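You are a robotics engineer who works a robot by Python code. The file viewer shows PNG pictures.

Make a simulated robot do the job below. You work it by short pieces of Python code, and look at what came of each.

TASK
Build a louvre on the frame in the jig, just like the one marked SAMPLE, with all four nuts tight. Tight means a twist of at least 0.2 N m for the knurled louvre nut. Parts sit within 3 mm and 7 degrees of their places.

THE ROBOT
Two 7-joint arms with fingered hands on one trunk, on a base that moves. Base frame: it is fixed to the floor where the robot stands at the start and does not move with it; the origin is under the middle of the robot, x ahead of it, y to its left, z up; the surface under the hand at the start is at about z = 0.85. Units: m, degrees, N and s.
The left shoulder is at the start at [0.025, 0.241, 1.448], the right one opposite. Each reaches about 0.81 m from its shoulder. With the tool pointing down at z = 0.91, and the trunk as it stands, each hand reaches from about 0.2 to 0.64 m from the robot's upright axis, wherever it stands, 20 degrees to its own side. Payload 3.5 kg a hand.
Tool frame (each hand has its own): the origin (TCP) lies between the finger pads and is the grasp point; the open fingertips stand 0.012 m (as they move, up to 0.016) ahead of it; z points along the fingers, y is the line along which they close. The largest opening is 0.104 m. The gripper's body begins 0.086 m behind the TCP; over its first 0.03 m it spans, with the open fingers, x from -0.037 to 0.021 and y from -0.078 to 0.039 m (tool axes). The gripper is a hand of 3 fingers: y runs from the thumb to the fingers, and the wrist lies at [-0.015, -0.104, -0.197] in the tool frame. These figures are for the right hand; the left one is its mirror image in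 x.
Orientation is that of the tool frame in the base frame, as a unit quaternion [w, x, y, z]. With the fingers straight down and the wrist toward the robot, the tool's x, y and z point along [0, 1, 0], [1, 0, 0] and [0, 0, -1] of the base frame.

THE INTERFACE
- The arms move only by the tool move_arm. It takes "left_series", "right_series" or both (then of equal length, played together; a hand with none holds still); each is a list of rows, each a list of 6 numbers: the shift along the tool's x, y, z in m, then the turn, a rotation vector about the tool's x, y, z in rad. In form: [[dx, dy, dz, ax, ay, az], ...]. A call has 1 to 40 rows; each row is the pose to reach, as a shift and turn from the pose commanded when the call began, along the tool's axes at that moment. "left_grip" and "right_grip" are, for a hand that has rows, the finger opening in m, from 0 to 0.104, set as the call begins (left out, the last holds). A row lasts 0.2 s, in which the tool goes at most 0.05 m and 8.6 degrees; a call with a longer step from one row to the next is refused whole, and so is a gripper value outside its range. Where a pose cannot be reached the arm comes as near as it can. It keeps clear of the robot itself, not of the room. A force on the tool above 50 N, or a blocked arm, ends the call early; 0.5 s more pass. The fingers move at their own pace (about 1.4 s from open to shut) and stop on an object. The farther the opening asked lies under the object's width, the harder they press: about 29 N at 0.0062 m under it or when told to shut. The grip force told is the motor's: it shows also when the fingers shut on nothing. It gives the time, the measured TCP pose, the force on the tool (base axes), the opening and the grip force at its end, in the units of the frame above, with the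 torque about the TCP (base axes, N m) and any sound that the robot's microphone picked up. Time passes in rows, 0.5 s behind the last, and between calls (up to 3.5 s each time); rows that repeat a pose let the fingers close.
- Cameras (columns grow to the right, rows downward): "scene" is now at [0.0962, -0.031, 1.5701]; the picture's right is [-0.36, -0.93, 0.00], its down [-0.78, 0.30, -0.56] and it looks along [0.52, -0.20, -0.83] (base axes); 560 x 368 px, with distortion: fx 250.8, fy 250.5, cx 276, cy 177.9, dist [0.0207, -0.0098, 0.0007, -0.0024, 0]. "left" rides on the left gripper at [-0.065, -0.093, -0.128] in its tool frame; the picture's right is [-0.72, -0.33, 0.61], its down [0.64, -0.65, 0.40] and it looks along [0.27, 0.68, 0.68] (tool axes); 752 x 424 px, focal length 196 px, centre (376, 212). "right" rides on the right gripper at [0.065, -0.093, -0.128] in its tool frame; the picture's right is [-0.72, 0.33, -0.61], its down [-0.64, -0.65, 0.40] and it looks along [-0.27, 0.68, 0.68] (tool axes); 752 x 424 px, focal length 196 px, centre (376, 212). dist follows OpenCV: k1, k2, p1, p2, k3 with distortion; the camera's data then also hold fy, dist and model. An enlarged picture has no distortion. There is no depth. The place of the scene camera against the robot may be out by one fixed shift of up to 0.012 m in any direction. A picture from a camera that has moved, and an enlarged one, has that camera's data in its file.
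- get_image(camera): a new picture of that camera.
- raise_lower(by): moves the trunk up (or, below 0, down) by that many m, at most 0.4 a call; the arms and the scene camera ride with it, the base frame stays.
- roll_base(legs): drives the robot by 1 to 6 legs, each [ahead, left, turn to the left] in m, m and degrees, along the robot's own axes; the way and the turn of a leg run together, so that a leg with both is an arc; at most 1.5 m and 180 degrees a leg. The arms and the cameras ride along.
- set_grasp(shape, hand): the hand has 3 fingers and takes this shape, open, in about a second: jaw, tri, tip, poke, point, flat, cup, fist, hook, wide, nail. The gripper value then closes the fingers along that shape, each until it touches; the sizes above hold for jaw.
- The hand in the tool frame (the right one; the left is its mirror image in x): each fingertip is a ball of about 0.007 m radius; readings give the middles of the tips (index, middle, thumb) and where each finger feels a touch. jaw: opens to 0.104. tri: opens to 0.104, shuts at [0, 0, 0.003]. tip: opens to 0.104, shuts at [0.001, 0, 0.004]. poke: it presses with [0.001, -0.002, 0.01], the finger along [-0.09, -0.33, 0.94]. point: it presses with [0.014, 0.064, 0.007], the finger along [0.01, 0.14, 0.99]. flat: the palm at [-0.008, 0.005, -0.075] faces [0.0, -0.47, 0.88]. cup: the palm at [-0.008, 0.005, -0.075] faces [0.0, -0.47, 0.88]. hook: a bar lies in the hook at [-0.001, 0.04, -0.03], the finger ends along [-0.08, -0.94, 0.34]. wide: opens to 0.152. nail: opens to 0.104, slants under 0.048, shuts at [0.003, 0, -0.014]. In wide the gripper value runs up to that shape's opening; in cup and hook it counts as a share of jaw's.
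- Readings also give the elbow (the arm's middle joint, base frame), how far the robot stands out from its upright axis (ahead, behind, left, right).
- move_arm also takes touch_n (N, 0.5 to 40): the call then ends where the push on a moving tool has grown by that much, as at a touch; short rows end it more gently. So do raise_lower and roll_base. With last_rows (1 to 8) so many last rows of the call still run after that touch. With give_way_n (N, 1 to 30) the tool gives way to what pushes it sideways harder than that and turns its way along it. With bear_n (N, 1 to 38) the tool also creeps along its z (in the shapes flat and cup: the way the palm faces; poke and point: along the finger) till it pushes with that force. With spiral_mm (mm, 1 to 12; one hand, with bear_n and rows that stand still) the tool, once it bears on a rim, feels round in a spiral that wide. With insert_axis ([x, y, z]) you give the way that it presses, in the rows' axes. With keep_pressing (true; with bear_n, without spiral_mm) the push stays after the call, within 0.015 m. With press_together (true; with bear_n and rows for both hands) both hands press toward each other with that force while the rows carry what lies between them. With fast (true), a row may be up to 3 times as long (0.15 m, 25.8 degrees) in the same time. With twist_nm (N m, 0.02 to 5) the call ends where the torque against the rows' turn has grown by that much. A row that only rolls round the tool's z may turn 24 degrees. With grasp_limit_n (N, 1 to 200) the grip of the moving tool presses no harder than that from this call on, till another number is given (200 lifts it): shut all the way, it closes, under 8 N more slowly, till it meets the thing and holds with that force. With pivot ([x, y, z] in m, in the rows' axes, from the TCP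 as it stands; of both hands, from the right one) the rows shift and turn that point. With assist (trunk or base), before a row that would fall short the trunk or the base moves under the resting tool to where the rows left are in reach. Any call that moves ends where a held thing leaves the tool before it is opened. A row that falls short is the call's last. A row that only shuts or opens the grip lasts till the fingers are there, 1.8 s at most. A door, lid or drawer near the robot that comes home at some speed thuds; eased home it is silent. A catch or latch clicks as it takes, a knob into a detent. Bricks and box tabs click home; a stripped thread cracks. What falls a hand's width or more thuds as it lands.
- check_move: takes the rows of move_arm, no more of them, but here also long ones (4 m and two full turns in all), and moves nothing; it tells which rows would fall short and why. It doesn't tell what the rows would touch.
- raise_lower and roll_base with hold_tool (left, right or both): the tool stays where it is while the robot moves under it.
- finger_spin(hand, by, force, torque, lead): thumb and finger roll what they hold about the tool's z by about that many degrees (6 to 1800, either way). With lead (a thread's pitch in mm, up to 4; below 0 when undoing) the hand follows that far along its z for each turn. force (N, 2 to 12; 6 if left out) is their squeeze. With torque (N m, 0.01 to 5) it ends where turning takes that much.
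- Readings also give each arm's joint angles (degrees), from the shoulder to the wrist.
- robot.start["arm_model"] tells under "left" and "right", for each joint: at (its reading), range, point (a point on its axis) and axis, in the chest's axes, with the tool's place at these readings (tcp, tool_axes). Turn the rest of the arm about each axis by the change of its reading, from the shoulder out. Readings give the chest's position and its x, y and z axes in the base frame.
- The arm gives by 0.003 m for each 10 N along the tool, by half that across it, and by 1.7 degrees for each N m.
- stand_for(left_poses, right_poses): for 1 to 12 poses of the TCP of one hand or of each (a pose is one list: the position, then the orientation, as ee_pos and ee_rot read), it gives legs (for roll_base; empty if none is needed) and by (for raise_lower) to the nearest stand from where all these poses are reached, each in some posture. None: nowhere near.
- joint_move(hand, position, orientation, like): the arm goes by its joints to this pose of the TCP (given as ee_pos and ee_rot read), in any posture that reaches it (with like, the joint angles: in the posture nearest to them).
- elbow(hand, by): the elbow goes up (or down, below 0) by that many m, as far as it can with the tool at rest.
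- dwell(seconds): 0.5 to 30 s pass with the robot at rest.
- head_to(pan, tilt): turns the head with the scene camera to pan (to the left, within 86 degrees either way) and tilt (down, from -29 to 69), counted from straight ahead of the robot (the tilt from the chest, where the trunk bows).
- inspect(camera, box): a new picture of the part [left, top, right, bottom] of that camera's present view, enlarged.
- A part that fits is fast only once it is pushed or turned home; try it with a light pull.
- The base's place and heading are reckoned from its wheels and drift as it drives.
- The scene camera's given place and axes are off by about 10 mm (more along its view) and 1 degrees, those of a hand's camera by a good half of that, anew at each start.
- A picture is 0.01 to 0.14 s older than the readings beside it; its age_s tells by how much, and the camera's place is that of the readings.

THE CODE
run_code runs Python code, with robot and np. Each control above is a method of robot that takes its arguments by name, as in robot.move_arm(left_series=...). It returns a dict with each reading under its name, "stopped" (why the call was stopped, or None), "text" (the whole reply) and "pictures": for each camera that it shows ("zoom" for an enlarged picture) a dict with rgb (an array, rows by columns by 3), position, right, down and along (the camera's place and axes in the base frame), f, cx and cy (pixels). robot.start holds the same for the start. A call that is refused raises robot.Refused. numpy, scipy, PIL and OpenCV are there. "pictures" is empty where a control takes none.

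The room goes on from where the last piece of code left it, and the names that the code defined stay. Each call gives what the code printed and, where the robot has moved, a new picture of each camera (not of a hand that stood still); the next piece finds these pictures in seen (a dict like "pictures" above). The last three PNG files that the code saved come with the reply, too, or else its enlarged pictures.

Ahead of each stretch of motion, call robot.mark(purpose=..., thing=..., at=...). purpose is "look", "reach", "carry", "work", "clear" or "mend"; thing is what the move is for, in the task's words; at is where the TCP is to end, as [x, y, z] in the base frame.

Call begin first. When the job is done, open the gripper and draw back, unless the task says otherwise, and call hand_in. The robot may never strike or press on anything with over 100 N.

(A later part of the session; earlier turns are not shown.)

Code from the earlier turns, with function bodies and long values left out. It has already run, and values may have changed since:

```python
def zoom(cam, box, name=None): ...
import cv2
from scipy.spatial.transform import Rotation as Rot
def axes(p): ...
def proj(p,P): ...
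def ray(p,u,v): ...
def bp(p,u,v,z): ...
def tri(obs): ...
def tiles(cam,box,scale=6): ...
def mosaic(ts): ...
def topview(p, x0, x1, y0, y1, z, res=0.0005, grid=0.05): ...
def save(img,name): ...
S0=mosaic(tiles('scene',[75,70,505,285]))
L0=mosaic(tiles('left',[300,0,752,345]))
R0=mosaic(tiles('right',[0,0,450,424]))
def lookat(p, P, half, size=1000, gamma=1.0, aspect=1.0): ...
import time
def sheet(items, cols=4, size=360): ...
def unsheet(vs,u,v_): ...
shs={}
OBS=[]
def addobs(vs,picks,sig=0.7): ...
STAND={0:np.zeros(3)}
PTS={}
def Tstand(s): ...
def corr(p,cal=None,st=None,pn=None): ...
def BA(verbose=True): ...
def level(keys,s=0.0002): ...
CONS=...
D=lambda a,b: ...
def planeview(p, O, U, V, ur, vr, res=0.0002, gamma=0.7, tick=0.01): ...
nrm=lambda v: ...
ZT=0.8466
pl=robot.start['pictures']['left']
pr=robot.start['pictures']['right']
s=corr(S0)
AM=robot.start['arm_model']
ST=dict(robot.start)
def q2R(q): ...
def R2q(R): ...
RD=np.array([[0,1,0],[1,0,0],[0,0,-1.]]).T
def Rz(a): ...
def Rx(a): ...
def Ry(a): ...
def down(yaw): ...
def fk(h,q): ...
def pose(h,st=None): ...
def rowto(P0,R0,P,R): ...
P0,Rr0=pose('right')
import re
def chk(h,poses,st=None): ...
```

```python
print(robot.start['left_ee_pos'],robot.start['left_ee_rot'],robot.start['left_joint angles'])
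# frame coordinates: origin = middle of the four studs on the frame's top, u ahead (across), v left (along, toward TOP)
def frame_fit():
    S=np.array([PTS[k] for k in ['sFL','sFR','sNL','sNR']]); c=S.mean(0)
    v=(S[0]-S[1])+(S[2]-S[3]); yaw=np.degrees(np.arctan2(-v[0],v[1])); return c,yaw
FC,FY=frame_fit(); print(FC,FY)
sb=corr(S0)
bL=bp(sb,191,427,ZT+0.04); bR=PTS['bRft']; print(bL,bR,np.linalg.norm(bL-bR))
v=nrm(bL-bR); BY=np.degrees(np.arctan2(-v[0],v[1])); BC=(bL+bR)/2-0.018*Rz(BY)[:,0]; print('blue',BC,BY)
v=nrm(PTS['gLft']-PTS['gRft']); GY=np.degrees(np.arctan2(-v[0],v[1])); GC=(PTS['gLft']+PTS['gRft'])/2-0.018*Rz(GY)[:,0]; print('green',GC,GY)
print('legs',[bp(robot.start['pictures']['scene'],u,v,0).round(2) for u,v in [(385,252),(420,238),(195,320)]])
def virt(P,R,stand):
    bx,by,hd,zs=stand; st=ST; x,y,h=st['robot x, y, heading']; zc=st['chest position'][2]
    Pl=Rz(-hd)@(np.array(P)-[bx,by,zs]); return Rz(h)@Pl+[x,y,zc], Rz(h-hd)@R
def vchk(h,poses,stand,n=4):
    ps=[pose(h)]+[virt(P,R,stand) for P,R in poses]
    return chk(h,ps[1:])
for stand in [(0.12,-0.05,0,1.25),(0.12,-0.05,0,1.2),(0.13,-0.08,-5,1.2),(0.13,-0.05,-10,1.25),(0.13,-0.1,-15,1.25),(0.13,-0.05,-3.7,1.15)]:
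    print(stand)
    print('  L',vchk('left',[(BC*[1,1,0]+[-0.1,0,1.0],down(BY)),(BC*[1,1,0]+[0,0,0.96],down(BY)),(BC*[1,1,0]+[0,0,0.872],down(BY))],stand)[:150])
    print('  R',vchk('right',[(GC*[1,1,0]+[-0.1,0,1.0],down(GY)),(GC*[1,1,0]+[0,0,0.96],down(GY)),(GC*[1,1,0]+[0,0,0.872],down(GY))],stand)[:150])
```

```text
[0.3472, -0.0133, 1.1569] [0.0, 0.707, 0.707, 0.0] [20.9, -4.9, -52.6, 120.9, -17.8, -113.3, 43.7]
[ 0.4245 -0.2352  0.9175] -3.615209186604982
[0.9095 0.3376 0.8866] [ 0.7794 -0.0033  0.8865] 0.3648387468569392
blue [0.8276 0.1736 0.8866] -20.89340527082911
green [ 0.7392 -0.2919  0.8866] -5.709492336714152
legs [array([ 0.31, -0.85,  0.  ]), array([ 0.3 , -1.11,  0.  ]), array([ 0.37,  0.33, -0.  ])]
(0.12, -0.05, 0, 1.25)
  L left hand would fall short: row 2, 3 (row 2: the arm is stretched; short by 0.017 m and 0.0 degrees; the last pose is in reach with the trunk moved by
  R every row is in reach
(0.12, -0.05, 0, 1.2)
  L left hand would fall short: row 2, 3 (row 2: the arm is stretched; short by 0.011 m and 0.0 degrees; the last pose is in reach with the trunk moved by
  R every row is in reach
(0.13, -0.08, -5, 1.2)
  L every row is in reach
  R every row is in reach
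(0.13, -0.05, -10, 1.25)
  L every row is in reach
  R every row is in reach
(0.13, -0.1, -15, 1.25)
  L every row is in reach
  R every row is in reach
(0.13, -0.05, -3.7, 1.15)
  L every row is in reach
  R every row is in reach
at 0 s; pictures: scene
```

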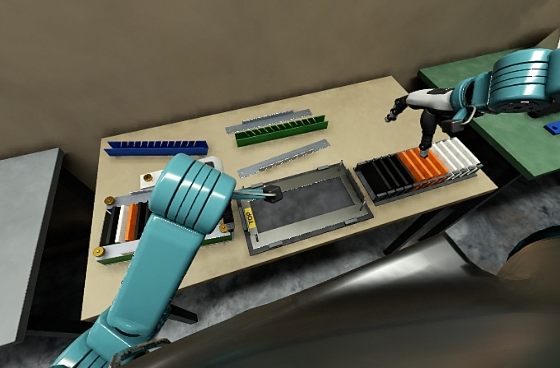

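```python
FN=FC+Rz(FY)@[-0.08,0,0]; FF=FC+Rz(FY)@[0.08,0,0]
def at(P,z): return np.array([P[0],P[1],z])
for stand in [(0.0,-0.25,-4,1.25),(0.0,-0.25,-4,1.35),(0.0,-0.25,-4,1.42),(0.05,-0.25,-4,1.25),(0.05,-0.25,-4,1.35),(0.05,-0.25,-4,1.45),(0.1,-0.2,-4,1.35),(0.1,-0.2,-4,1.45),(0.13,-0.05,-10,1.45),(0.13,-0.05,-10,1.35)]:
    print(stand)
    for h in ['right']:
        print('  g+',vchk(h,[(at(FF,1.0),down(60)),(at(FF,0.97),down(120)),(at(FF,0.96),down(176.4)),(at(FF,0.88),down(176.4))],stand)[:170])
        print('  g-',vchk(h,[(at(FF,1.0),down(-60)),(at(FF,0.97),down(-120)),(at(FF,0.96),down(176.4)),(at(FF,0.88),down(176.4))],stand)[:170])
```

```text
(0.0, -0.25, -4, 1.25)
  g+ right hand would fall short: row 2, 3, 4 (row 2: the arm is stretched; short by 0.003 m and 5.0 degrees; no clear posture reaches the last pose from here; it does with th
  g- right hand would fall short: row 2, 3, 4 (row 2: joint 2 at its end (1 is at the shoulder); short by 0.024 m and 49.0 degrees; no clear posture reaches the last pose from
(0.0, -0.25, -4, 1.35)
  g+ right hand would fall short: row 2, 3, 4 (row 2: the arm is stretched; short by 0.009 m and 17.0 degrees; no clear posture reaches the last pose from here; it does with t
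  g- right hand would fall short: row 2, 3, 4 (row 2: the arm would meet the other arm; short by 0.029 m and 57.0 degrees; no clear posture reaches the last pose from here; it
(0.0, -0.25, -4, 1.42)
  g+ right hand would fall short: row 2, 3, 4 (row 2: the arm is stretched; short by 0.015 m and 31.0 degrees; the last pose is in reach with the trunk moved by -0.4 m; with a
  g- right hand would fall short: row 1, 2, 3, 4 (row 1: the arm would meet the other arm; short by 0.178 m and 19.0 degrees; the last pose is in reach with the trunk moved by
(0.05, -0.25, -4, 1.25)
  g+ right hand would fall short: row 3, 4 (row 3: joint 2, 6 at its end (1 is at the shoulder); short by 0.003 m and 94.0 degrees; the last pose is in reach with the trunk mo
  g- right hand would fall short: row 2, 3, 4 (row 2: joint 2, 6 at its end (1 is at the shoulder); short by 0.015 m and 31.0 degrees; the last pose is in reach with the trunk
(0.05, -0.25, -4, 1.35)
  g+ right hand would fall short: row 3, 4 (row 3: the arm would meet the other arm; short by 0.008 m and 239.0 degrees; the last pose is in reach with the trunk moved by -0.2
  g- right hand would fall short: row 1, 2, 3, 4 (row 1: the arm would meet the other arm; short by 0.15 m and 17.0 degrees; the last pose is in reach with the trunk moved by 
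(0.05, -0.25, -4, 1.45)
  g+ right hand would fall short: row 1, 2, 3, 4 (row 1: the arm would meet the other arm; short by 0.023 m and 3.0 degrees; the last pose is in reach with the trunk moved by 
  g- right hand would fall short: row 1, 2, 3, 4 (row 1: the arm would meet the other arm; short by 0.18 m and 19.0 degrees; the last pose is in reach with the trunk moved by 
(0.1, -0.2, -4, 1.35)
  g+ right hand would fall short: row 3, 4 (row 3: the arm would meet the other arm; short by 0.007 m and 212.0 degrees; the last pose is in reach with the trunk moved by -0.1
  g- right hand would fall short: row 1, 2, 3, 4 (row 1: the arm would meet the other arm; short by 0.113 m and 14.0 degrees; the last pose is in reach with the trunk moved by
(0.1, -0.2, -4, 1.45)
  g+ right hand would fall short: row 3, 4 (row 3: the arm would meet the other arm; short by 0.006 m and 198.0 degrees; the last pose is in reach with the trunk moved by -0.2
  g- right hand would fall short: row 1, 2, 3, 4 (row 1: the arm would meet the other arm; short by 0.129 m and 15.0 degrees; the last pose is in reach with the trunk moved by
(0.13, -0.05, -10, 1.45)
  g+ right hand would fall short: row 3, 4 (row 3: the arm would meet the other arm; short by 0.003 m and 103.0 degrees; the last pose is in reach with the trunk moved by -0.1
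  g- right hand would fall short: row 1, 2, 3, 4 (row 1: the arm would meet the other arm; short by 0.016 m and 2.0 degrees; the last pose is in reach with the trunk moved by 
(0.13, -0.05, -10, 1.35)
  g+ right hand would fall short: row 3, 4 (row 3: the arm would meet the other arm; short by 0.005 m and 138.0 degrees; another posture of the arm reaches the last pose; with
  g- right hand would fall short: row 1, 2, 3, 4 (row 1: the arm would meet the other arm; short by 0.009 m and 1.0 degrees; another posture of the arm reaches the last pose;
at 0 s; pictures: scene
```

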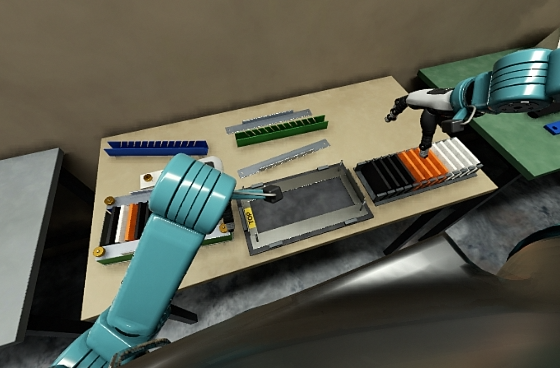

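```python
def rodr(a,t):
    K=np.array([[0,-a[2],a[1]],[a[2],0,-a[0]],[-a[1],a[0],0]]); return np.eye(3)+np.sin(t)*K+(1-np.cos(t))*K@K
MOD={}
for h in ['left','right']:
    m=AM[h]; u,s,vt=np.linalg.svd(np.array(m['tool_axes']).T)
    MOD[h]=dict(a=np.array([nrm(a) for a in m['axis']]),p=np.array(m['point']),q0=np.array(m['at']),tcp=np.array(m['tcp']),R=u@vt,lo=np.array(m['range'])[:,0],hi=np.array(m['range'])[:,1])
def fk(h,q):
    m=MOD[h]; R=np.eye(3); t=np.zeros(3); pts=np.zeros((7,3)); ax=np.zeros((7,3))
    for i in range(7):
        p=m['p'][i]; pts[i]=R@p+t; ax[i]=R@m['a'][i]
        Ri=rodr(m['a'][i],np.radians(q[i]-m['q0'][i])); t=t+R@(p-Ri@p); R=R@Ri
    return R@m['tcp']+t,R@m['R'],pts,ax
def rv(R):
    return Rot.from_matrix(R).as_rotvec()
def ik(h,P,R,q,it=60,center=0.15):
    m=MOD[h]; q=np.array(q,float); mid=(m['lo']+m['hi'])/2; half=(m['hi']-m['lo'])/2
    for k in range(it):
        p,Rc,pts,ax=fk(h,q); e=np.r_[P-p,0.3*rv(R@Rc.T)]
        J=np.vstack([np.cross(ax,p-pts).T,0.3*ax.T])
        mg=np.minimum(q-m['lo'],m['hi']-q); g=-np.sign(q-mid)*np.exp(-mg/15)
        Ji=J.T@np.linalg.inv(J@J.T+1e-5*np.eye(6)); dq=Ji@e
        if k<it-8: dq+=(np.eye(7)-Ji@J)@g*center
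        n=np.abs(dq).max(); dq*=min(1,0.3/(n+1e-9)); q=np.clip(q+np.degrees(dq),m['lo'],m['hi'])
    p,Rc,pts,ax=fk(h,q); err=np.linalg.norm(np.r_[P-p,0.3*rv(R@Rc.T)])
    return q,err,pts
def tochest(P,R,stand):
    bx,by,hd,zs=stand; return Rz(-hd)@(np.array(P)-[bx,by,zs])-[0.005,0,0],Rz(-hd)@R
def margin(h,q): m=MOD[h]; return np.minimum(q-m['lo'],m['hi']-q)
def simpath(h,poses,stand,q,verbose=False,it=25):
    worst=999;we=0;out=[]
    for i,(P,R) in enumerate(poses):
        q,err,pts=ik(h,*tochest(P,R,stand),q,it=60 if i==0 else it); mg=margin(h,q)
        worst=min(worst,mg.min()); we=max(we,err); out.append(q)
        if verbose: print(np.round(P,3),q.round(0),'err %.4f'%err,'mg %.0f j%d'%(mg.min(),mg.argmin()+1),'elbow',pts[3].round(2),'wrist',pts[5].round(2))
    return worst,we,out
t0=time.time()
q0=ST['right_joint angles']
res=[]
for hd in [0,20,40,60,80]:
  for by in [-0.1,-0.2,-0.3,-0.4]:
    for zs in [1.15,1.25,1.35]:
        bx=0.3005+0.0648*by-0.165
        poses=[(at(GC,0.872),down(GY))]+[(at(GC+(FF-GC)*min(1,s*1.5),0.97),down(GY+s*(176.4-GY))) for s in np.linspace(0,1,7)]+[(at(FF,0.881),down(176.4))]
        w,e,o=simpath('right',poses,(bx,by,hd,zs),q0,it=20); res.append((w if e<0.001 else -e*1000,hd,by,zs))
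print(time.time()-t0); print(np.array(sorted(res,reverse=True)[:15]))
```

```text
6.4324562549591064
[[28.2202 40.     -0.4     1.35  ]
 [26.7954 40.     -0.3     1.35  ]
 [23.6772 20.     -0.3     1.35  ]
 [22.0051 60.     -0.4     1.35  ]
 [21.9664 20.     -0.2     1.35  ]
 [20.5655 40.     -0.2     1.35  ]
 [20.0103 40.     -0.1     1.35  ]
 [18.2281 20.     -0.3     1.25  ]
 [18.155  20.     -0.1     1.35  ]
 [17.203  40.     -0.3     1.25  ]
 [16.6795  0.     -0.1     1.35  ]
 [16.0965 20.     -0.2     1.25  ]
 [16.0159  0.     -0.2     1.35  ]
 [15.4578 40.     -0.4     1.25  ]
 [13.8206 20.     -0.3     1.15  ]]
at 0 s; pictures: none, as the robot has not moved
```

```python
def gposes(n=10,zc=0.97):
    return [(at(GC,0.872),down(GY))]+[(at(GC+(FF-GC)*min(1,s*1.5),zc),down(GY+s*(176.4-GY))) for s in np.linspace(0,1,n)]+[(at(FF,0.881),down(176.4))]
for stand in [(0.115,-0.3,30,1.35),(0.125,-0.1,0,1.33),(0.125,-0.15,20,1.35)]:
    print(stand); simpath('right',gposes(),stand,q0,True)
```

```text
(0.115, -0.3, 30, 1.35)
[ 0.739 -0.292  0.872] [ 32.  25. -40.  69.   4. -67.  68.] err 0.0000 mg 48 j2 elbow [ 0.19 -0.35 -0.23] wrist [ 0.45 -0.26 -0.28]
[ 0.739 -0.292  0.97 ] [ 36.  31. -39.  86.  11. -83.  66.] err 0.0000 mg 32 j6 elbow [ 0.2  -0.38 -0.2 ] wrist [ 0.45 -0.26 -0.18]
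[ 0.7   -0.283  0.97 ] [ 32.  39. -42.  97.  19. -75.  54.] err 0.0000 mg 40 j6 elbow [ 0.17 -0.41 -0.2 ] wrist [ 0.41 -0.26 -0.18]
[ 0.661 -0.275  0.97 ] [ 30.  45. -45. 104.  29. -65.  41.] err 0.0000 mg 40 j4 elbow [ 0.15 -0.44 -0.19] wrist [ 0.38 -0.27 -0.18]
[ 0.622 -0.266  0.97 ] [ 32.  50. -50. 107.  42. -56.  23.] err 0.0000 mg 37 j4 elbow [ 0.15 -0.46 -0.17] wrist [ 0.36 -0.28 -0.18]
[ 0.583 -0.257  0.97 ] [ 35.  53. -55. 108.  57. -51.   1.] err 0.0000 mg 36 j4 elbow [ 0.15 -0.47 -0.16] wrist [ 0.36 -0.28 -0.18]
[ 0.543 -0.249  0.97 ] [ 39.  52. -60. 108.  71. -51. -22.] err 0.0000 mg 36 j4 elbow [ 0.16 -0.46 -0.15] wrist [ 0.36 -0.27 -0.18]
[ 0.504 -0.24   0.97 ] [ 43.  49. -65. 106.  82. -57. -42.] err 0.0000 mg 38 j4 elbow [ 0.18 -0.45 -0.15] wrist [ 0.37 -0.25 -0.18]
[ 0.504 -0.24   0.97 ] [ 49.  44. -68.  97.  94. -67. -65.] err 0.0000 mg 47 j4 elbow [ 0.2  -0.43 -0.15] wrist [ 0.41 -0.24 -0.18]
[ 0.504 -0.24   0.97 ] [ 55.  38. -73.  89. 100. -78. -84.] err 0.0000 mg 37 j6 elbow [ 0.23 -0.41 -0.14] wrist [ 0.44 -0.22 -0.18]
[ 0.504 -0.24   0.97 ] [  61.   32.  -81.   82.  104.  -87. -101.] err 0.0000 mg 28 j6 elbow [ 0.26 -0.38 -0.13] wrist [ 0.46 -0.19 -0.18]
[ 0.504 -0.24   0.881] [  56.   26.  -85.   66.  101.  -80. -113.] err 0.0000 mg 35 j6 elbow [ 0.26 -0.35 -0.16] wrist [ 0.46 -0.19 -0.27]
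(0.125, -0.1, 0, 1.33)
[ 0.739 -0.292  0.872] [ 46.  13. -48.  49.  18. -50.  40.] err 0.0000 mg 36 j2 elbow [ 0.25 -0.29 -0.19] wrist [ 0.5  -0.2  -0.26]
[ 0.739 -0.292  0.97 ] [ 50.  20. -48.  68.  23. -67.  41.] err 0.0000 mg 43 j2 elbow [ 0.26 -0.32 -0.17] wrist [ 0.5  -0.2  -0.16]
[ 0.7   -0.283  0.97 ] [ 47.  29. -50.  80.  37. -62.  24.] err 0.0000 mg 52 j2 elbow [ 0.23 -0.37 -0.17] wrist [ 0.47 -0.22 -0.16]
[ 0.661 -0.275  0.97 ] [ 46.  36. -53.  86.  53. -57.   3.] err 0.0000 mg 58 j6 elbow [ 0.22 -0.4  -0.17] wrist [ 0.45 -0.25 -0.16]
[ 0.622 -0.266  0.97 ] [ 47.  40. -56.  89.  70. -57. -20.] err 0.0000 mg 55 j4 elbow [ 0.21 -0.42 -0.16] wrist [ 0.44 -0.26 -0.16]
[ 0.583 -0.257  0.97 ] [ 48.  41. -58.  90.  83. -61. -42.] err 0.0000 mg 54 j6 elbow [ 0.21 -0.42 -0.15] wrist [ 0.44 -0.26 -0.16]
[ 0.543 -0.249  0.97 ] [ 50.  41. -62.  91.  92. -69. -59.] err 0.0000 mg 46 j6 elbow [ 0.22 -0.42 -0.15] wrist [ 0.44 -0.25 -0.16]
[ 0.504 -0.24   0.97 ] [ 53.  40. -67.  92.  98. -76. -74.] err 0.0000 mg 39 j6 elbow [ 0.22 -0.41 -0.14] wrist [ 0.43 -0.23 -0.16]
[ 0.504 -0.24   0.97 ] [ 60.  34. -75.  84. 103. -85. -92.] err 0.0000 mg 30 j6 elbow [ 0.25 -0.39 -0.13] wrist [ 0.46 -0.2  -0.16]
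[ 0.504 -0.24   0.97 ] [  67.   28.  -85.   77.  107.  -92. -109.] err 0.0000 mg 23 j6 elbow [ 0.28 -0.36 -0.11] wrist [ 0.48 -0.17 -0.16]
[ 0.504 -0.24   0.97 ] [  74.   22.  -96.   73.  110.  -96. -126.] err 0.0000 mg 19 j6 elbow [ 0.3  -0.33 -0.08] wrist [ 0.48 -0.13 -0.16]
[ 0.504 -0.24   0.881] [  66.   16. -100.   58.  106.  -90. -136.] err 0.0000 mg 25 j6 elbow [ 0.29 -0.29 -0.13] wrist [ 0.48 -0.13 -0.25]
(0.125, -0.15, 20, 1.35)
[ 0.739 -0.292  0.872] [ 27.  32. -36.  75.  11. -59.  56.] err 0.0000 mg 55 j2 elbow [ 0.16 -0.39 -0.23] wrist [ 0.42 -0.31 -0.28]
[ 0.739 -0.292  0.97 ] [ 31.  39. -34.  91.  18. -75.  55.] err 0.0000 mg 40 j6 elbow [ 0.16 -0.42 -0.2 ] wrist [ 0.42 -0.31 -0.18]
[ 0.7   -0.283  0.97 ] [ 26.  48. -36. 100.  29. -65.  42.] err 0.0000 mg 44 j4 elbow [ 0.13 -0.45 -0.18] wrist [ 0.38 -0.33 -0.18]
[ 0.661 -0.275  0.97 ] [ 24.  56. -40. 105.  43. -54.  24.] err 0.0000 mg 39 j4 elbow [ 0.12 -0.48 -0.16] wrist [ 0.36 -0.34 -0.18]
[ 0.622 -0.266  0.97 ] [ 25.  61. -45. 108.  59. -47.   2.] err 0.0000 mg 36 j4 elbow [ 0.11 -0.49 -0.14] wrist [ 0.35 -0.35 -0.18]
[ 0.583 -0.257  0.97 ] [ 28.  63. -49. 109.  76. -47. -24.] err 0.0000 mg 35 j4 elbow [ 0.11 -0.5  -0.13] wrist [ 0.34 -0.35 -0.18]
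[ 0.543 -0.249  0.97 ] [ 30.  62. -52. 109.  87. -53. -46.] err 0.0000 mg 35 j4 elbow [ 0.12 -0.5  -0.13] wrist [ 0.34 -0.34 -0.18]
[ 0.504 -0.24   0.97 ] [ 33.  59. -55. 110.  93. -63. -62.] err 0.0000 mg 34 j4 elbow [ 0.13 -0.49 -0.14] wrist [ 0.35 -0.32 -0.18]
[ 0.504 -0.24   0.97 ] [ 41.  54. -60. 102.  98. -75. -80.] err 0.0000 mg 40 j6 elbow [ 0.16 -0.47 -0.14] wrist [ 0.38 -0.3  -0.18]
[ 0.504 -0.24   0.97 ] [ 49.  49. -68.  97. 100. -85. -96.] err 0.0000 mg 30 j6 elbow [ 0.19 -0.45 -0.13] wrist [ 0.41 -0.28 -0.18]
[ 0.504 -0.24   0.97 ] [  59.   44.  -80.   93.  102.  -91. -110.] err 0.0000 mg 24 j6 elbow [ 0.22 -0.43 -0.12] wrist [ 0.42 -0.24 -0.18]
[ 0.504 -0.24   0.881] [  54.   38.  -86.   79.   99.  -83. -120.] err 0.0000 mg 32 j6 elbow [ 0.23 -0.4  -0.15] wrist [ 0.42 -0.24 -0.27]
at 0 s; pictures: none, as the robot has not moved
```

```python
from scipy.spatial.transform import Slerp
CUR=0
def upd(r):
    for k,v in r.items():
        if k not in('pictures','text'): ST[k]=v
    return r
def toB(P,R=None):
    Rs,ts=Tstand(STAND[CUR]); Pb=Rs.T@(np.array(P,float)-ts); return Pb if R is None else (Pb,Rs.T@R)
def wpose(h):
    P,R=pose(h); Rs,ts=Tstand(STAND[CUR]); return Rs@P+ts,Rs@R
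def yawof(R): return np.degrees(np.arctan2(-R[0,0],R[1,0]))
def dense(h,wps,rnd=0.04,start=None):
    P0,R0_=start or wpose(h); Ps=[P0]; Rs_=[R0_]
    for P,R in wps:
        Pa,Ra=Ps[-1],Rs_[-1]; R=Ra if R is None else R; w=rv(R@Ra.T); P=np.array(P,float)
        n=max(2,int(max(np.linalg.norm(P-Pa)/0.001,np.degrees(np.linalg.norm(w))/0.18)))
        for s in np.linspace(0,1,n+1)[1:]:
            Ps.append(Pa+(P-Pa)*s); Rs_.append(Rot.from_rotvec(w*s).as_matrix()@Ra)
    Ps=np.array(Ps); Q=Rot.from_matrix(np.array(Rs_)).as_quat()
    for i in range(1,len(Q)):
        if Q[i]@Q[i-1]<0: Q[i]*=-1
    k=min(int(rnd/0.001),len(Ps)-1)
    if k>1 and len(wps)>1:
        def sm(A):
            E=np.vstack([2*A[0]-A[k:0:-1],A,2*A[-1]-A[-2:-k-2:-1]]); ker=np.hanning(2*k+1); ker/=ker.sum()
            return np.array([np.convolve(E[:,j],ker,'valid') for j in range(A.shape[1])]).T
        Ps=sm(Ps); Q=sm(Q)
    return Ps,Rot.from_quat(Q)
def arclen(Ps,Q,v,w):
    d=np.maximum(np.linalg.norm(np.diff(Ps,axis=0),axis=1)/v,np.degrees((Q[1:]*Q[:-1].inv()).magnitude())/w)+1e-9
    return np.r_[0,np.cumsum(d)]
def profile(n,ra=3):
    ra=min(ra,n//2); sp=np.ones(n)
    for i in range(ra): sp[i]=sp[-1-i]=(i+1)/(ra+1)
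    return np.cumsum(sp)/sp.sum()
def plan(moves,v=0.04,w=7.5,rnd=0.04,n=None,ra=3):
    ds={h:dense(h,wps,rnd) for h,wps in moves.items()}; L={h:arclen(*ds[h],v,w) for h in ds}
    if n is None:
        n=1
        while np.diff(np.r_[0,profile(n,ra)]).max()*max(l[-1] for l in L.values())>1: n+=1
    out={};pl={}
    for h,(Ps,Q) in ds.items():
        s=profile(n,ra)*L[h][-1]; s[-1]=L[h][-1]; P=np.array([np.interp(s,L[h],Ps[:,j]) for j in range(3)]).T; R=Slerp(L[h],Q)(s).as_matrix()
        P0,R0_=wpose(h); out[h+'_series']=[rowto(P0,R0_,p,r) for p,r in zip(P,R)]; pl[h]=(P,R)
    return out,pl
def rep(r,hs):
    print('t',r.get('t'),'stopped:',r['stopped'])
    for h in hs:
        P,R=wpose(h); print(h,P,'yaw %.2f'%yawof(R),'z',R[:,2].round(3),'F',ST[h+'_wrist_force'],'T',ST[h+'_wrist_torque'],'w',ST[h+'_width'],'g',ST[h+'_grip_force'],'q',ST[h+'_joint angles'])
    known=('t:','left_','right_','trunk travel','robot x','stands out','chest','head pan')
    for l in r['text'].split('\n'):
        if not l.startswith(known) or 'touch' in l or 'mean' in l: print('  |',l)
def go(moves,v=0.04,w=7.5,rnd=0.04,n=None,hold=0,dry=False,ra=3,force=False,**kw):
    ser,pl=plan(moves,v,w,rnd,n,ra)
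    for k in ser: ser[k]+= [ser[k][-1]]*hold
    t=robot.check_move(**ser)['text']
    if dry or ('fall short' in t and not force):
        print('NOT MOVED',len(list(ser.values())[0]),'rows:',t[:600]); return None
    r=upd(robot.move_arm(**ser,**kw)); rep(r,list(moves)); return r
def mark(p,thing,P): robot.mark(purpose=p,thing=thing,at=[round(float(x),4) for x in toB(P)])
def wbase():
    x,y,h=ST['robot x, y, heading']; Rs,ts=Tstand(STAND[CUR]); p=Rs@[x,y,0]+ts; return p[0],p[1],h+np.degrees(STAND[CUR][2])
def leg_to(x,y,hd,frm=None):
    # one arc-free estimate: the way is given along the robot's own axes
    x0,y0,h0=frm or wbase(); dh=hd-h0; d=Rz(-(h0+dh/2))@[x-x0,y-y0,0]
    k=1 if abs(dh)<1e-3 else (np.radians(dh)/2)/np.sin(np.radians(dh)/2)
    return [float(d[0]*k),float(d[1]*k),float(dh)]
def drive(legs,**kw):
    global CUR
    r=upd(robot.roll_base(legs=legs,**kw)); STAND[CUR+1]=STAND[CUR].copy(); CUR+=1
    rep(r,['left','right']); print('base',np.round(wbase(),4),'chest',ST['chest position']); return r
mark('reach','green rail',at(GC,0.872))
r=drive([leg_to(0.125,-0.11,8)])
r=upd(robot.raise_lower(by=-0.11)); rep(r,['left','right']); print(ST['chest position'],ST['chest axes'])
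```

```text
t 2.0 stopped: None
left [ 0.4705 -0.0763  1.1568] yaw 7.87 z [ 0.  0. -1.] F [-0.4, 0.2, 0.3] T [0.01, -0.01, -0.02] w 0.1036 g 0.1 q [20.9, -4.9, -52.6, 120.9, -17.8, -113.3, 43.7]
right [ 0.5377 -0.499   1.1606] yaw 7.87 z [ 0.  0. -1.] F [0.1, -0.2, -0.3] T [-0.01, -0.04, -0.01] w 0.1036 g 0.0 q [1.7, 109.3, -35.4, 123.4, 44.8, -23.5, 64.0]
base [ 0.1247 -0.1078  7.9   ] chest [0.1295, -0.1093, 1.4474]
t 4.0 stopped: None
left [ 0.4704 -0.0777  1.0479] yaw 7.87 z [ 0.  0. -1.] F [-1.6, -0.6, -1.0] T [0.0, 0.01, -0.02] w 0.1036 g 0.1 q [23.3, -3.8, -55.0, 122.8, -17.2, -115.3, 46.0]
right [ 0.5384 -0.5008  1.0506] yaw 7.87 z [ 0.  0. -1.] F [0.3, -0.1, 0.4] T [0.0, 0.02, 0.0] w 0.1036 g 0.1 q [16.0, 107.7, -46.0, 125.3, 46.9, -25.7, 58.9]
[0.1422, -0.1086, 1.3381] [[0.9898, 0.1347, -0.0458], [-0.1348, 0.9909, 0.0], [0.0454, 0.0062, 0.9989]]
at 4 s; pictures: scene, right, left
```

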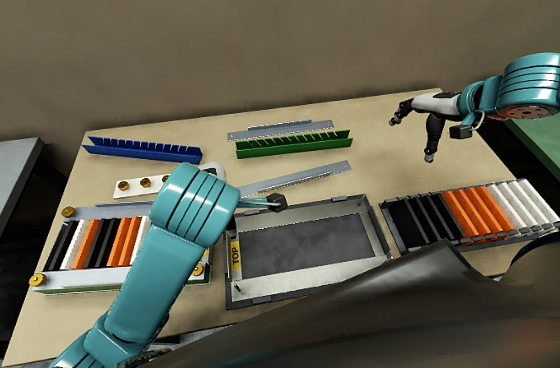

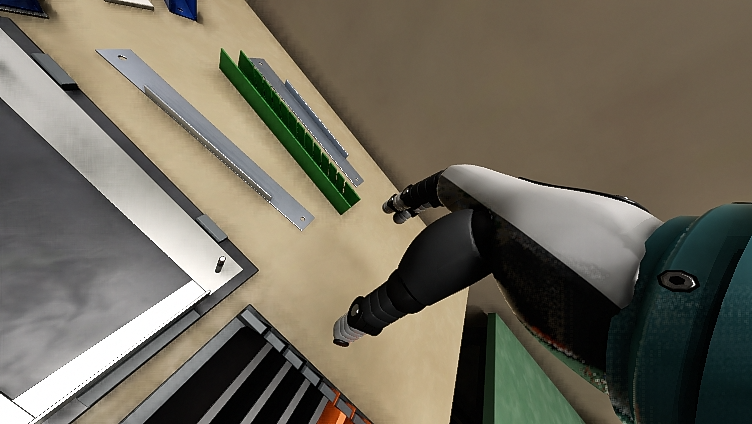

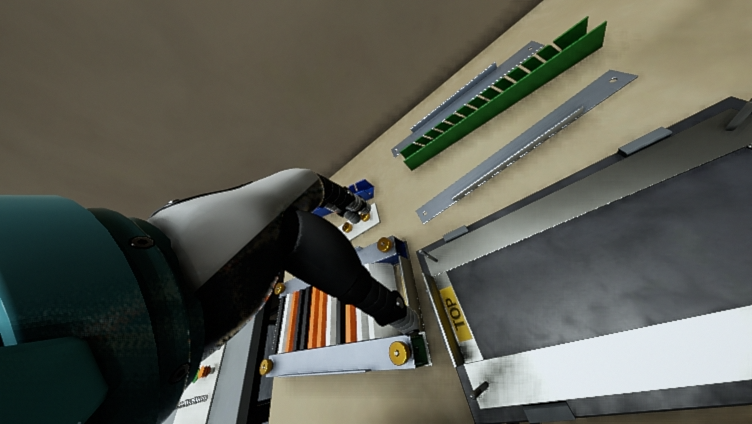

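```python
PICS={'S0':S0,'L0':L0,'R0':R0}
def snap(cam,id,box=None,pts=None,pad=12):
    W,H=(560,368) if cam=='scene' else (752,424)
    if pts is not None:
        p=robot.get_image(camera=cam)['pictures'][cam]; p=dict(p,cam=cam,stand=CUR); q=corr(p)
        pts=np.atleast_2d(pts); ok=(pts-q['position'])@q['along']>0.01; uv=proj(q,pts[ok])
        box=[max(0,uv[:,0].min()-pad),max(0,uv[:,1].min()-pad),min(W,uv[:,0].max()+pad),min(H,uv[:,1].max()+pad)]
    if box is None: box=[0,0,W,H]
    m=mosaic(tiles(cam,box)); m.update(cam=cam,stand=CUR,id=id); 
    if cam!='scene': m['tool']=pose(cam); m['tips']=ST[cam+'_fingertips']
    PICS[id]=m; return m
def tiles(cam,box,scale=6):
    W,H=(560,368) if cam=='scene' else (752,424)
    w,h=int(W/scale)+1,int(H/scale)+1; out=[]
    nx=max(1,int(np.ceil((box[2]-box[0]-w)/(w*0.9)))+1); ny=max(1,int(np.ceil((box[3]-box[1]-h)/(h*0.9)))+1)
    for x in np.linspace(box[0],max(box[0],box[2]-w),nx):
        for y in np.linspace(box[1],max(box[1],box[3]-h),ny):
            x=int(min(x,W-w));y=int(min(y,H-h)); out.append(zoom(cam,[x,y,x+w,y+h]))
    return out
def mosaic(ts):
    f=ts[0]['f']; xs=[];ys=[]
    for t in ts:
        h,w=t['rgb'].shape[:2]
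        xs+= [(0-t['cx'])/t['f'],(w-1-t['cx'])/t['f']]; ys+=[(0-t['cy'])/t['f'],(h-1-t['cy'])/t['f']]
    cx=-min(xs)*f; cy=-min(ys)*f; W=int((max(xs)-min(xs))*f); H=int((max(ys)-min(ys))*f)
    img=np.zeros((H,W,3),np.uint8)
    for t in ts:
        s=f/t['f']; h,w=t['rgb'].shape[:2]; ox,oy=cx-s*t['cx'],cy-s*t['cy']
        x0,y0=max(0,int(ox)+3),max(0,int(oy)+3); x1,y1=min(W,int(ox+s*w)-3),min(H,int(oy+s*h)-3)
        M=np.array([[s,0,ox-x0],[0,s,oy-y0]])
        img[y0:y1,x0:x1]=cv2.warpAffine(t['rgb'],M,(x1-x0,y1-y0),flags=cv2.INTER_CUBIC,borderMode=cv2.BORDER_REPLICATE)
    return dict(position=ts[0]['position'],right=ts[0]['right'],down=ts[0]['down'],along=ts[0]['along'],f=f,cx=cx,cy=cy,rgb=img)
t0=time.time()
S1=snap('scene','S1',[10,100,560,330]); L1=snap('left','L1',[240,0,752,424]); R1=snap('right','R1',[0,0,460,424])
print(time.time()-t0)
save(topview(corr(L1),0.33,0.68,-0.03,0.42,0.90,res=0.0004),'a.png')
save(topview(corr(S1),0.33,0.78,-0.03,0.45,0.90,res=0.0004),'b.png')
```

```text
40.07279992103577
at 4 s; pictures: a.png, b.png
```

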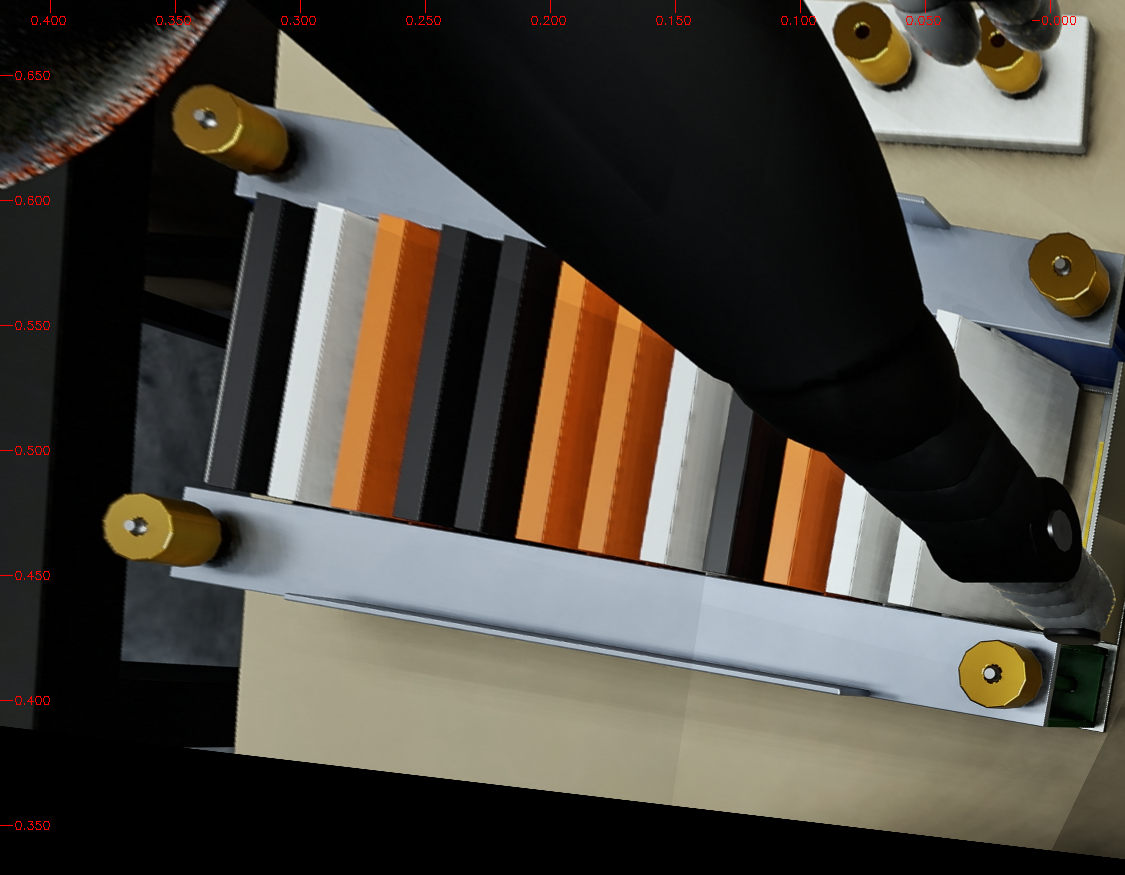

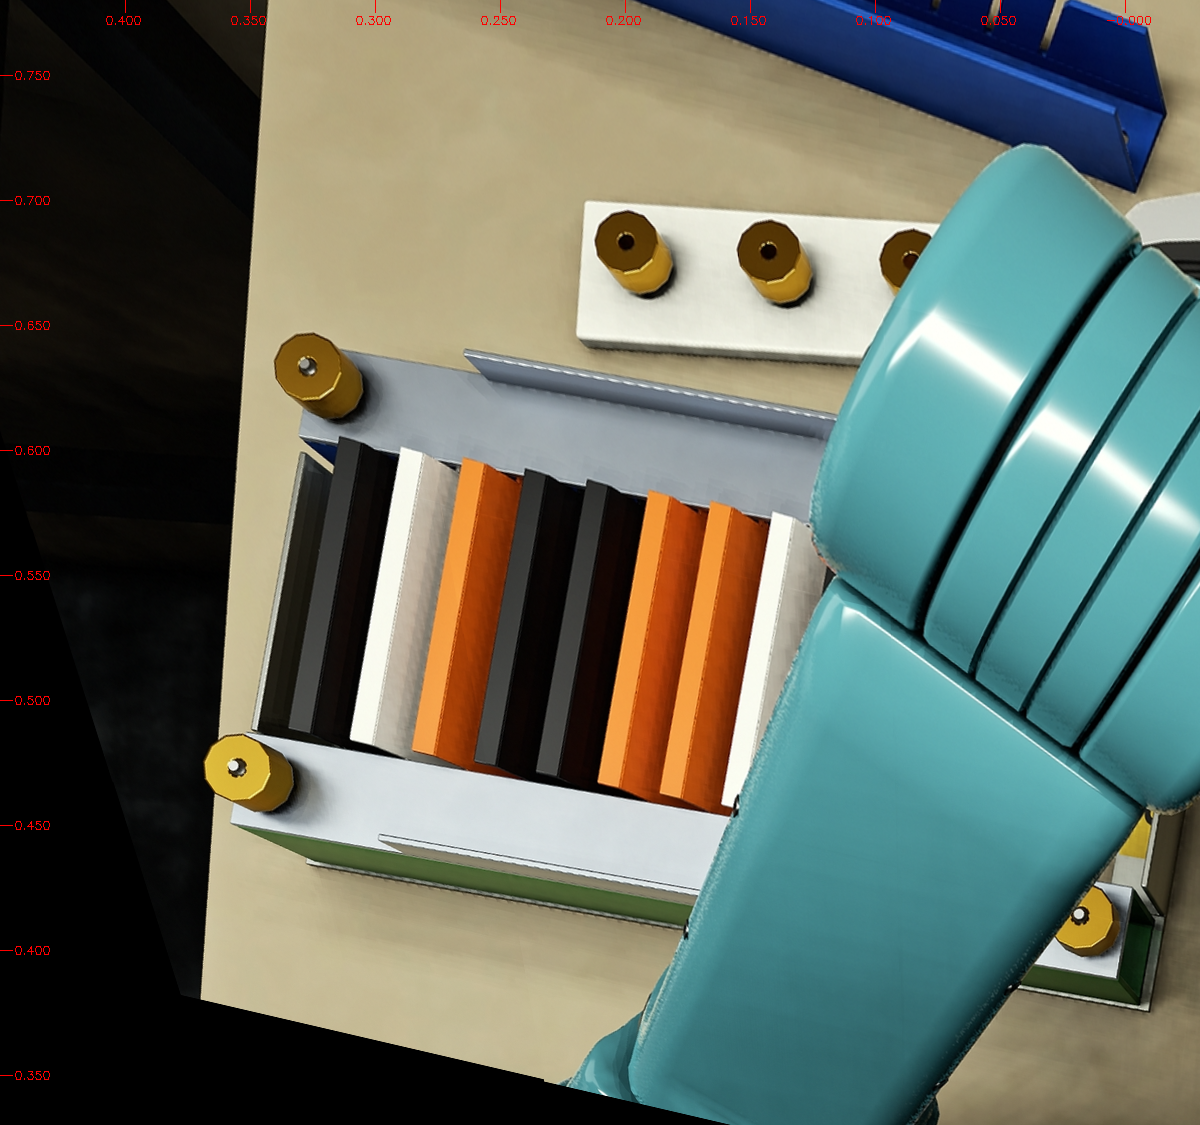

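```python
def ptsheet(p,keys,half=0.012,size=200,cols=8,extra={},gamma=0.7):
    q=corr(p); items=[]
    for k in keys:
        P=extra[k] if k in extra else PTS[k]; uv=proj(q,P)[0]; h,w=p['rgb'].shape[:2]
        if (P-q['position'])@q['along']>0 and 5<uv[0]<w-5 and 5<uv[1]<h-5: items.append((q,P,half,k,gamma))
    img,vs=sheet(items,cols,size)
    for v in vs:
        v['src0']=p; x,y=v['off'][0]+size//2,v['off'][1]+size//2
        for a,b in [((x-size//2,y),(x-size//2+10,y)),((x,y+size//2-10),(x,y+size//2))]: cv2.line(img,a,b,(255,0,0),1)
    return img,vs
def addobs(vs,picks,sig=0.7):
    for k,(u,v) in picks.items():
        p,uv=unsheet(vs,u,v); OBS.append((p.get('raw',p),k,uv,sig))
keys=['sFL','sFR','sNL','sNR','h1L','h1R','h2L','h2R','c1Lf','c1Rf','c2Lf','c2Rf','gLft','gRft','gLnb','gRnb','bRft','bRnb','nutS','fNL','fNR','fFL']
for n,p in [('S',S1),('L',L1),('R',R1)]:
    img,shs[n]=ptsheet(p,keys); save(img,'sh%s.png'%n)
```

```text
at 4 s; pictures: shS.png, shL.png, shR.png
```

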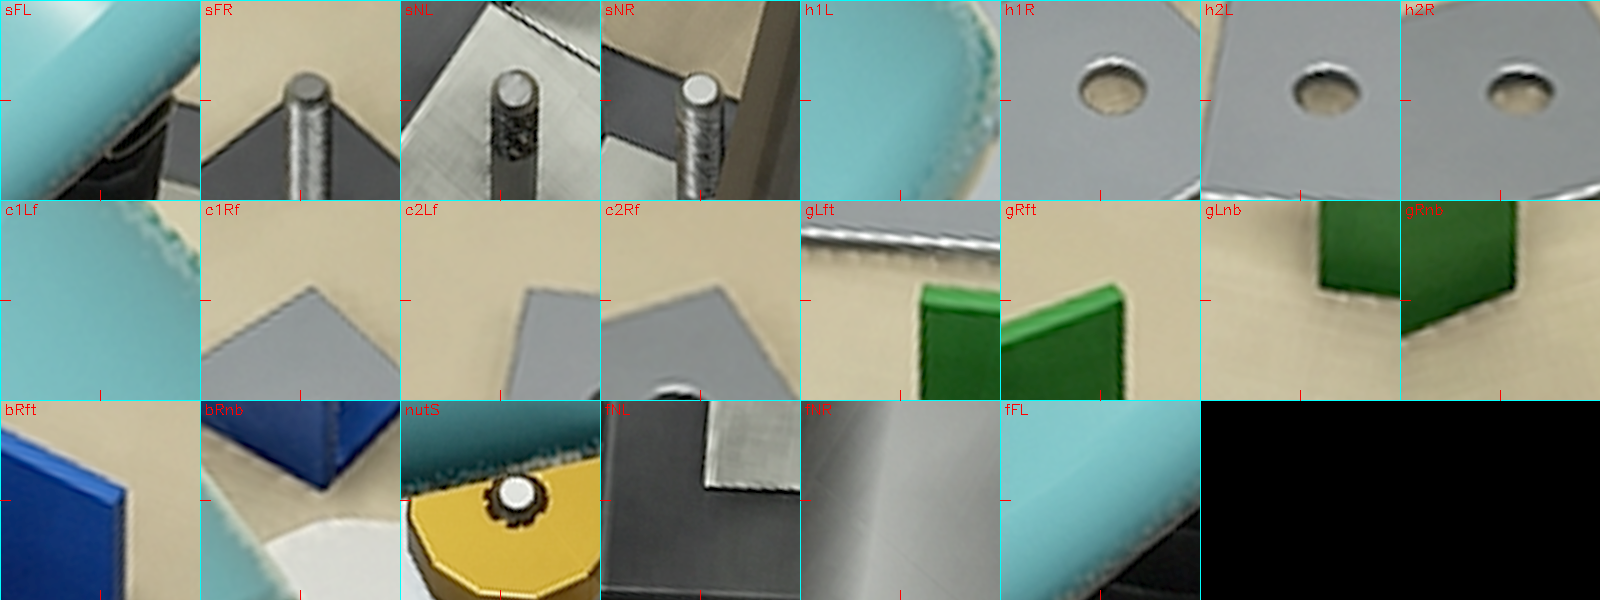

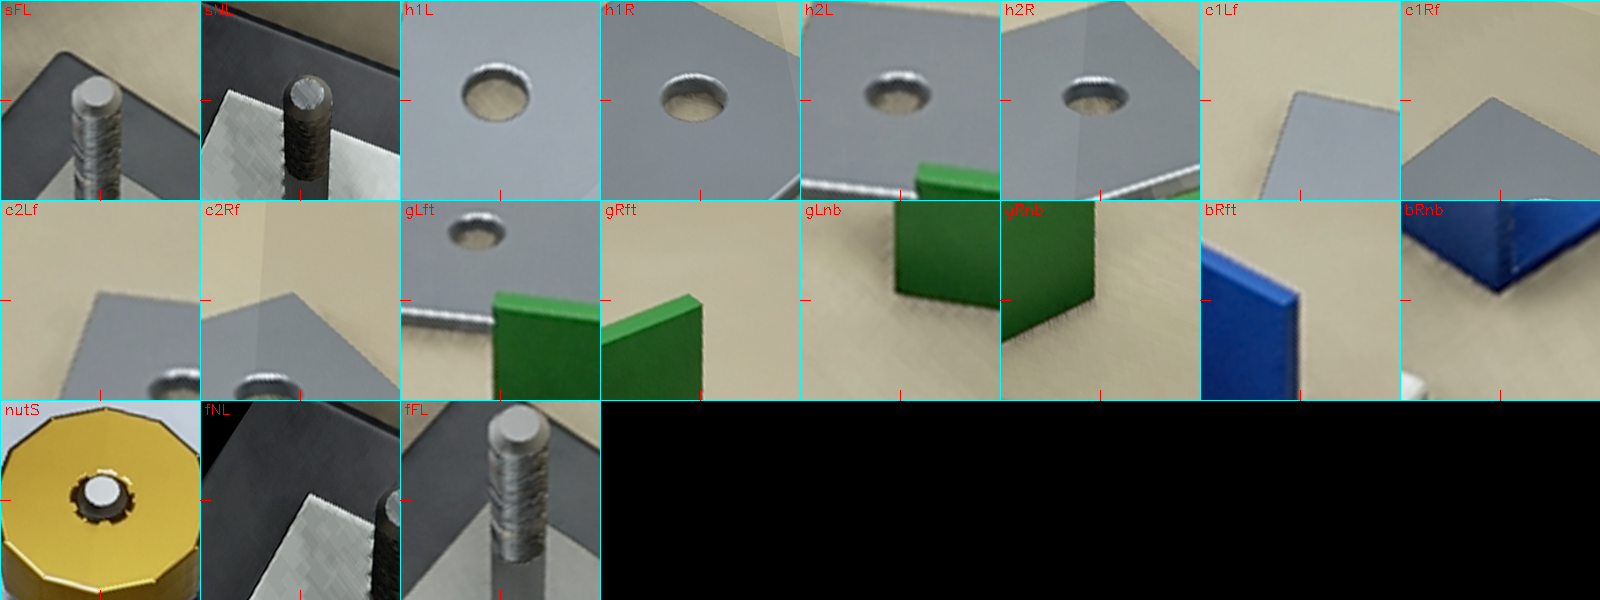

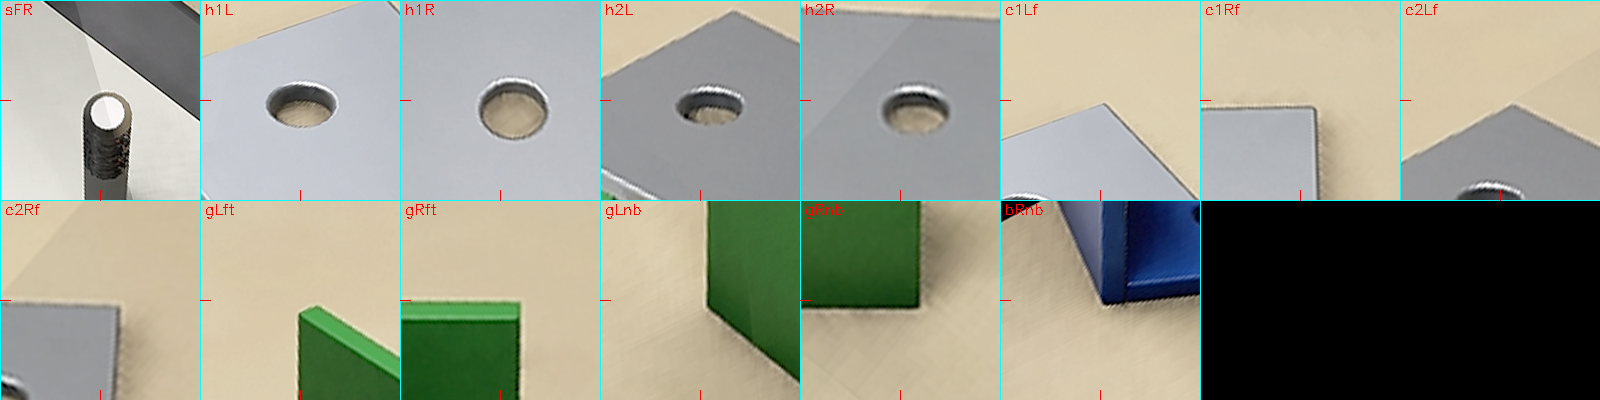

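```python
addobs(shs['S'],{'sFR':(307,87),'sNL':(515,89),'sNR':(701,89),'h1R':(1112,87),'h2L':(1327,90),'h2R':(1521,90),'c1Rf':(312,286),'c2Lf':(527,288),'c2Rf':(719,286),'gLft':(923,284),'gRft':(1116,283),'gLnb':(1319,287),'gRnb':(1516,288),'bRft':(126,488),'bRnb':(324,491),'nutS':(517,492),'fNL':(705,487)})
addobs(shs['L'],{'sFL':(97,92),'sNL':(308,95),'h1L':(496,94),'h1R':(694,98),'h2L':(898,94),'h2R':(1096,96),'c1Lf':(1296,91),'c1Rf':(1493,96),'c2Lf':(98,292),'c2Rf':(293,292),'gLft':(496,292),'gRft':(689,294),'gLnb':(895,292),'gRnb':(1094,297),'bRft':(1298,293),'bRnb':(1497,294),'nutS':(102,491),'fNL':(309,492)})
addobs(shs['R'],{'sFR':(107,112),'h1L':(302,105),'h1R':(514,109),'h2L':(710,106),'h2R':(916,110),'c1Lf':(1104,102),'c1Rf':(1316,106),'c2Lf':(1513,103),'c2Rf':(120,307),'gLft':(317,305),'gRft':(521,302),'gLnb':(708,306),'gRnb':(919,307),'bRnb':(1104,304)})
CONS.append(lambda D:(np.array([np.linalg.norm(D[a]-D[b]) for a,b in [('sFL','sFR'),('sNL','sNR'),('sFL','sNL'),('sFR','sNR')]])-[.336,.336,.16,.16])/0.0005)
BA()
for k in ['sFL','sFR','sNL','sNR','gLft','gRft','gLnb','h1L']: print(k,PTS[k])
print(D('sFL','sFR'),D('sFL','sNL'))
FC,FY=frame_fit(); FN=FC+Rz(FY)@[-0.08,0,0]; FF=FC+Rz(FY)@[0.08,0,0]
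v=nrm(PTS['gLft']-PTS['gRft']); GY=np.degrees(np.arctan2(-v[0],v[1])); GC=(PTS['gLft']+PTS['gRft'])/2-0.018*Rz(GY)[:,0]; print('green',GC,GY,'frame',FC,FY)
mv={'right':[(at(GC,0.95),down(GY))],'left':[([0.50,0.17,1.06],down(-15))]}
go(mv,dry=True)
```

```text
scene [ 5.8464  2.4302 -9.5479] [ 0.1742 -1.0861  0.2622] sd [3.2 3.2 3.3] [0.09 0.19 0.26]
left [-0.0168 -3.3359 -4.3798] [0.0884 0.6216 0.0372] sd [2.8 3.3 3.4] [0.2  0.15 0.21]
right [-6.5033 -1.9169  5.3021] [ 0.119   0.4184 -0.0272] sd [3.4 2.9 3.4] [0.2  0.15 0.21]
stand 1 [-1.3892 -0.6064] 0.16501719395852557
S0 rms 0.44 worst gRft 0.9 pn [ 0.2 -0.1  0. ] [-0.01 -0.02 -0.03]
L0 rms 0.49 worst gRft 1.3 pn [0.  0.6 0. ] [-0.02 -0.01  0.05]
R0 rms 0.54 worst gLft 1.5 pn [-0.2 -0.4  0.1] [0.02 0.03 0.01]
S1 rms 0.35 worst sNL 0.7 pn [-0.2  0.1 -0. ] [0.01 0.02 0.03]
L1 rms 0.50 worst nutS 1.4 pn [ 0.  -0.6  0. ] [ 0.    0.02 -0.07]
R1 rms 0.37 worst gLft 0.6 pn [ 0.2  0.5 -0.2] [-0.03 -0.05 -0.02]
sFL [ 0.5142 -0.0729  0.9185]
sFR [ 0.4932 -0.4081  0.9186]
sNL [ 0.3546 -0.0628  0.9186]
sNR [ 0.3335 -0.3982  0.9186]
gLft [ 0.7745 -0.1133  0.8871]
gRft [ 0.7389 -0.475   0.8871]
gLnb [ 0.7373 -0.1099  0.8476]
h1L [ 0.613  -0.0914  0.8501]
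0.33585974477894254 0.15992057572430052
green [ 0.7388 -0.2923  0.8871] -5.629623948531768 frame [ 0.4239 -0.2355  0.9186] -3.5934680657940583
NOT MOVED 11 rows: every row is in reach
left fingertips at the last pose, as now bent (base frame): [[0.557, 0.148, 1.056], [0.563, 0.164, 1.055], [0.446, 0.185, 1.057]]
right fingertips at the last pose, as now bent (base frame): [[0.798, -0.293, 0.947], [0.797, -0.31, 0.946], [0.681, -0.287, 0.948]]
at 4 s; pictures: scene
```

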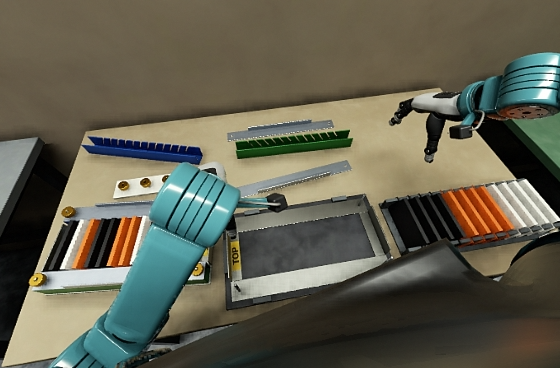

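```python
g=at(GC,0.873)
mv={'right':[(g+[-0.03,-0.02,0.10],down(GY)),(g+[0,0,0.06],down(GY)),(g,down(GY))],'left':[([0.61,0.12,1.05],down(-42))]}
mark('reach','green rail',g)
r=go(mv,v=0.035,right_grip=0.066)
```

```text
t 7.2 stopped: None
right [ 0.739  -0.289   0.8714] yaw -5.51 z [ 0.003 -0.006 -1.   ] F [-0.5, 0.3, 0.1] T [0.03, 0.03, 0.02] w 0.0684 g 0.0 q [40.7, 26.1, -47.9, 66.5, 16.1, -55.3, 50.2]
left [0.6123 0.1194 1.0489] yaw -42.04 z [-0.004 -0.002 -1.   ] F [-0.3, 0.7, -0.4] T [-0.01, 0.0, -0.04] w 0.1036 g 0.0 q [42.1, 28.8, -29.7, 95.8, 56.0, -80.4, -16.0]
  | left joints allow a turn about the tool's z of: [100.0, -120.0]
  | right joints allow a turn about the tool's z of: [60.0, -70.0]
at 7 s; pictures: scene, right, left
```

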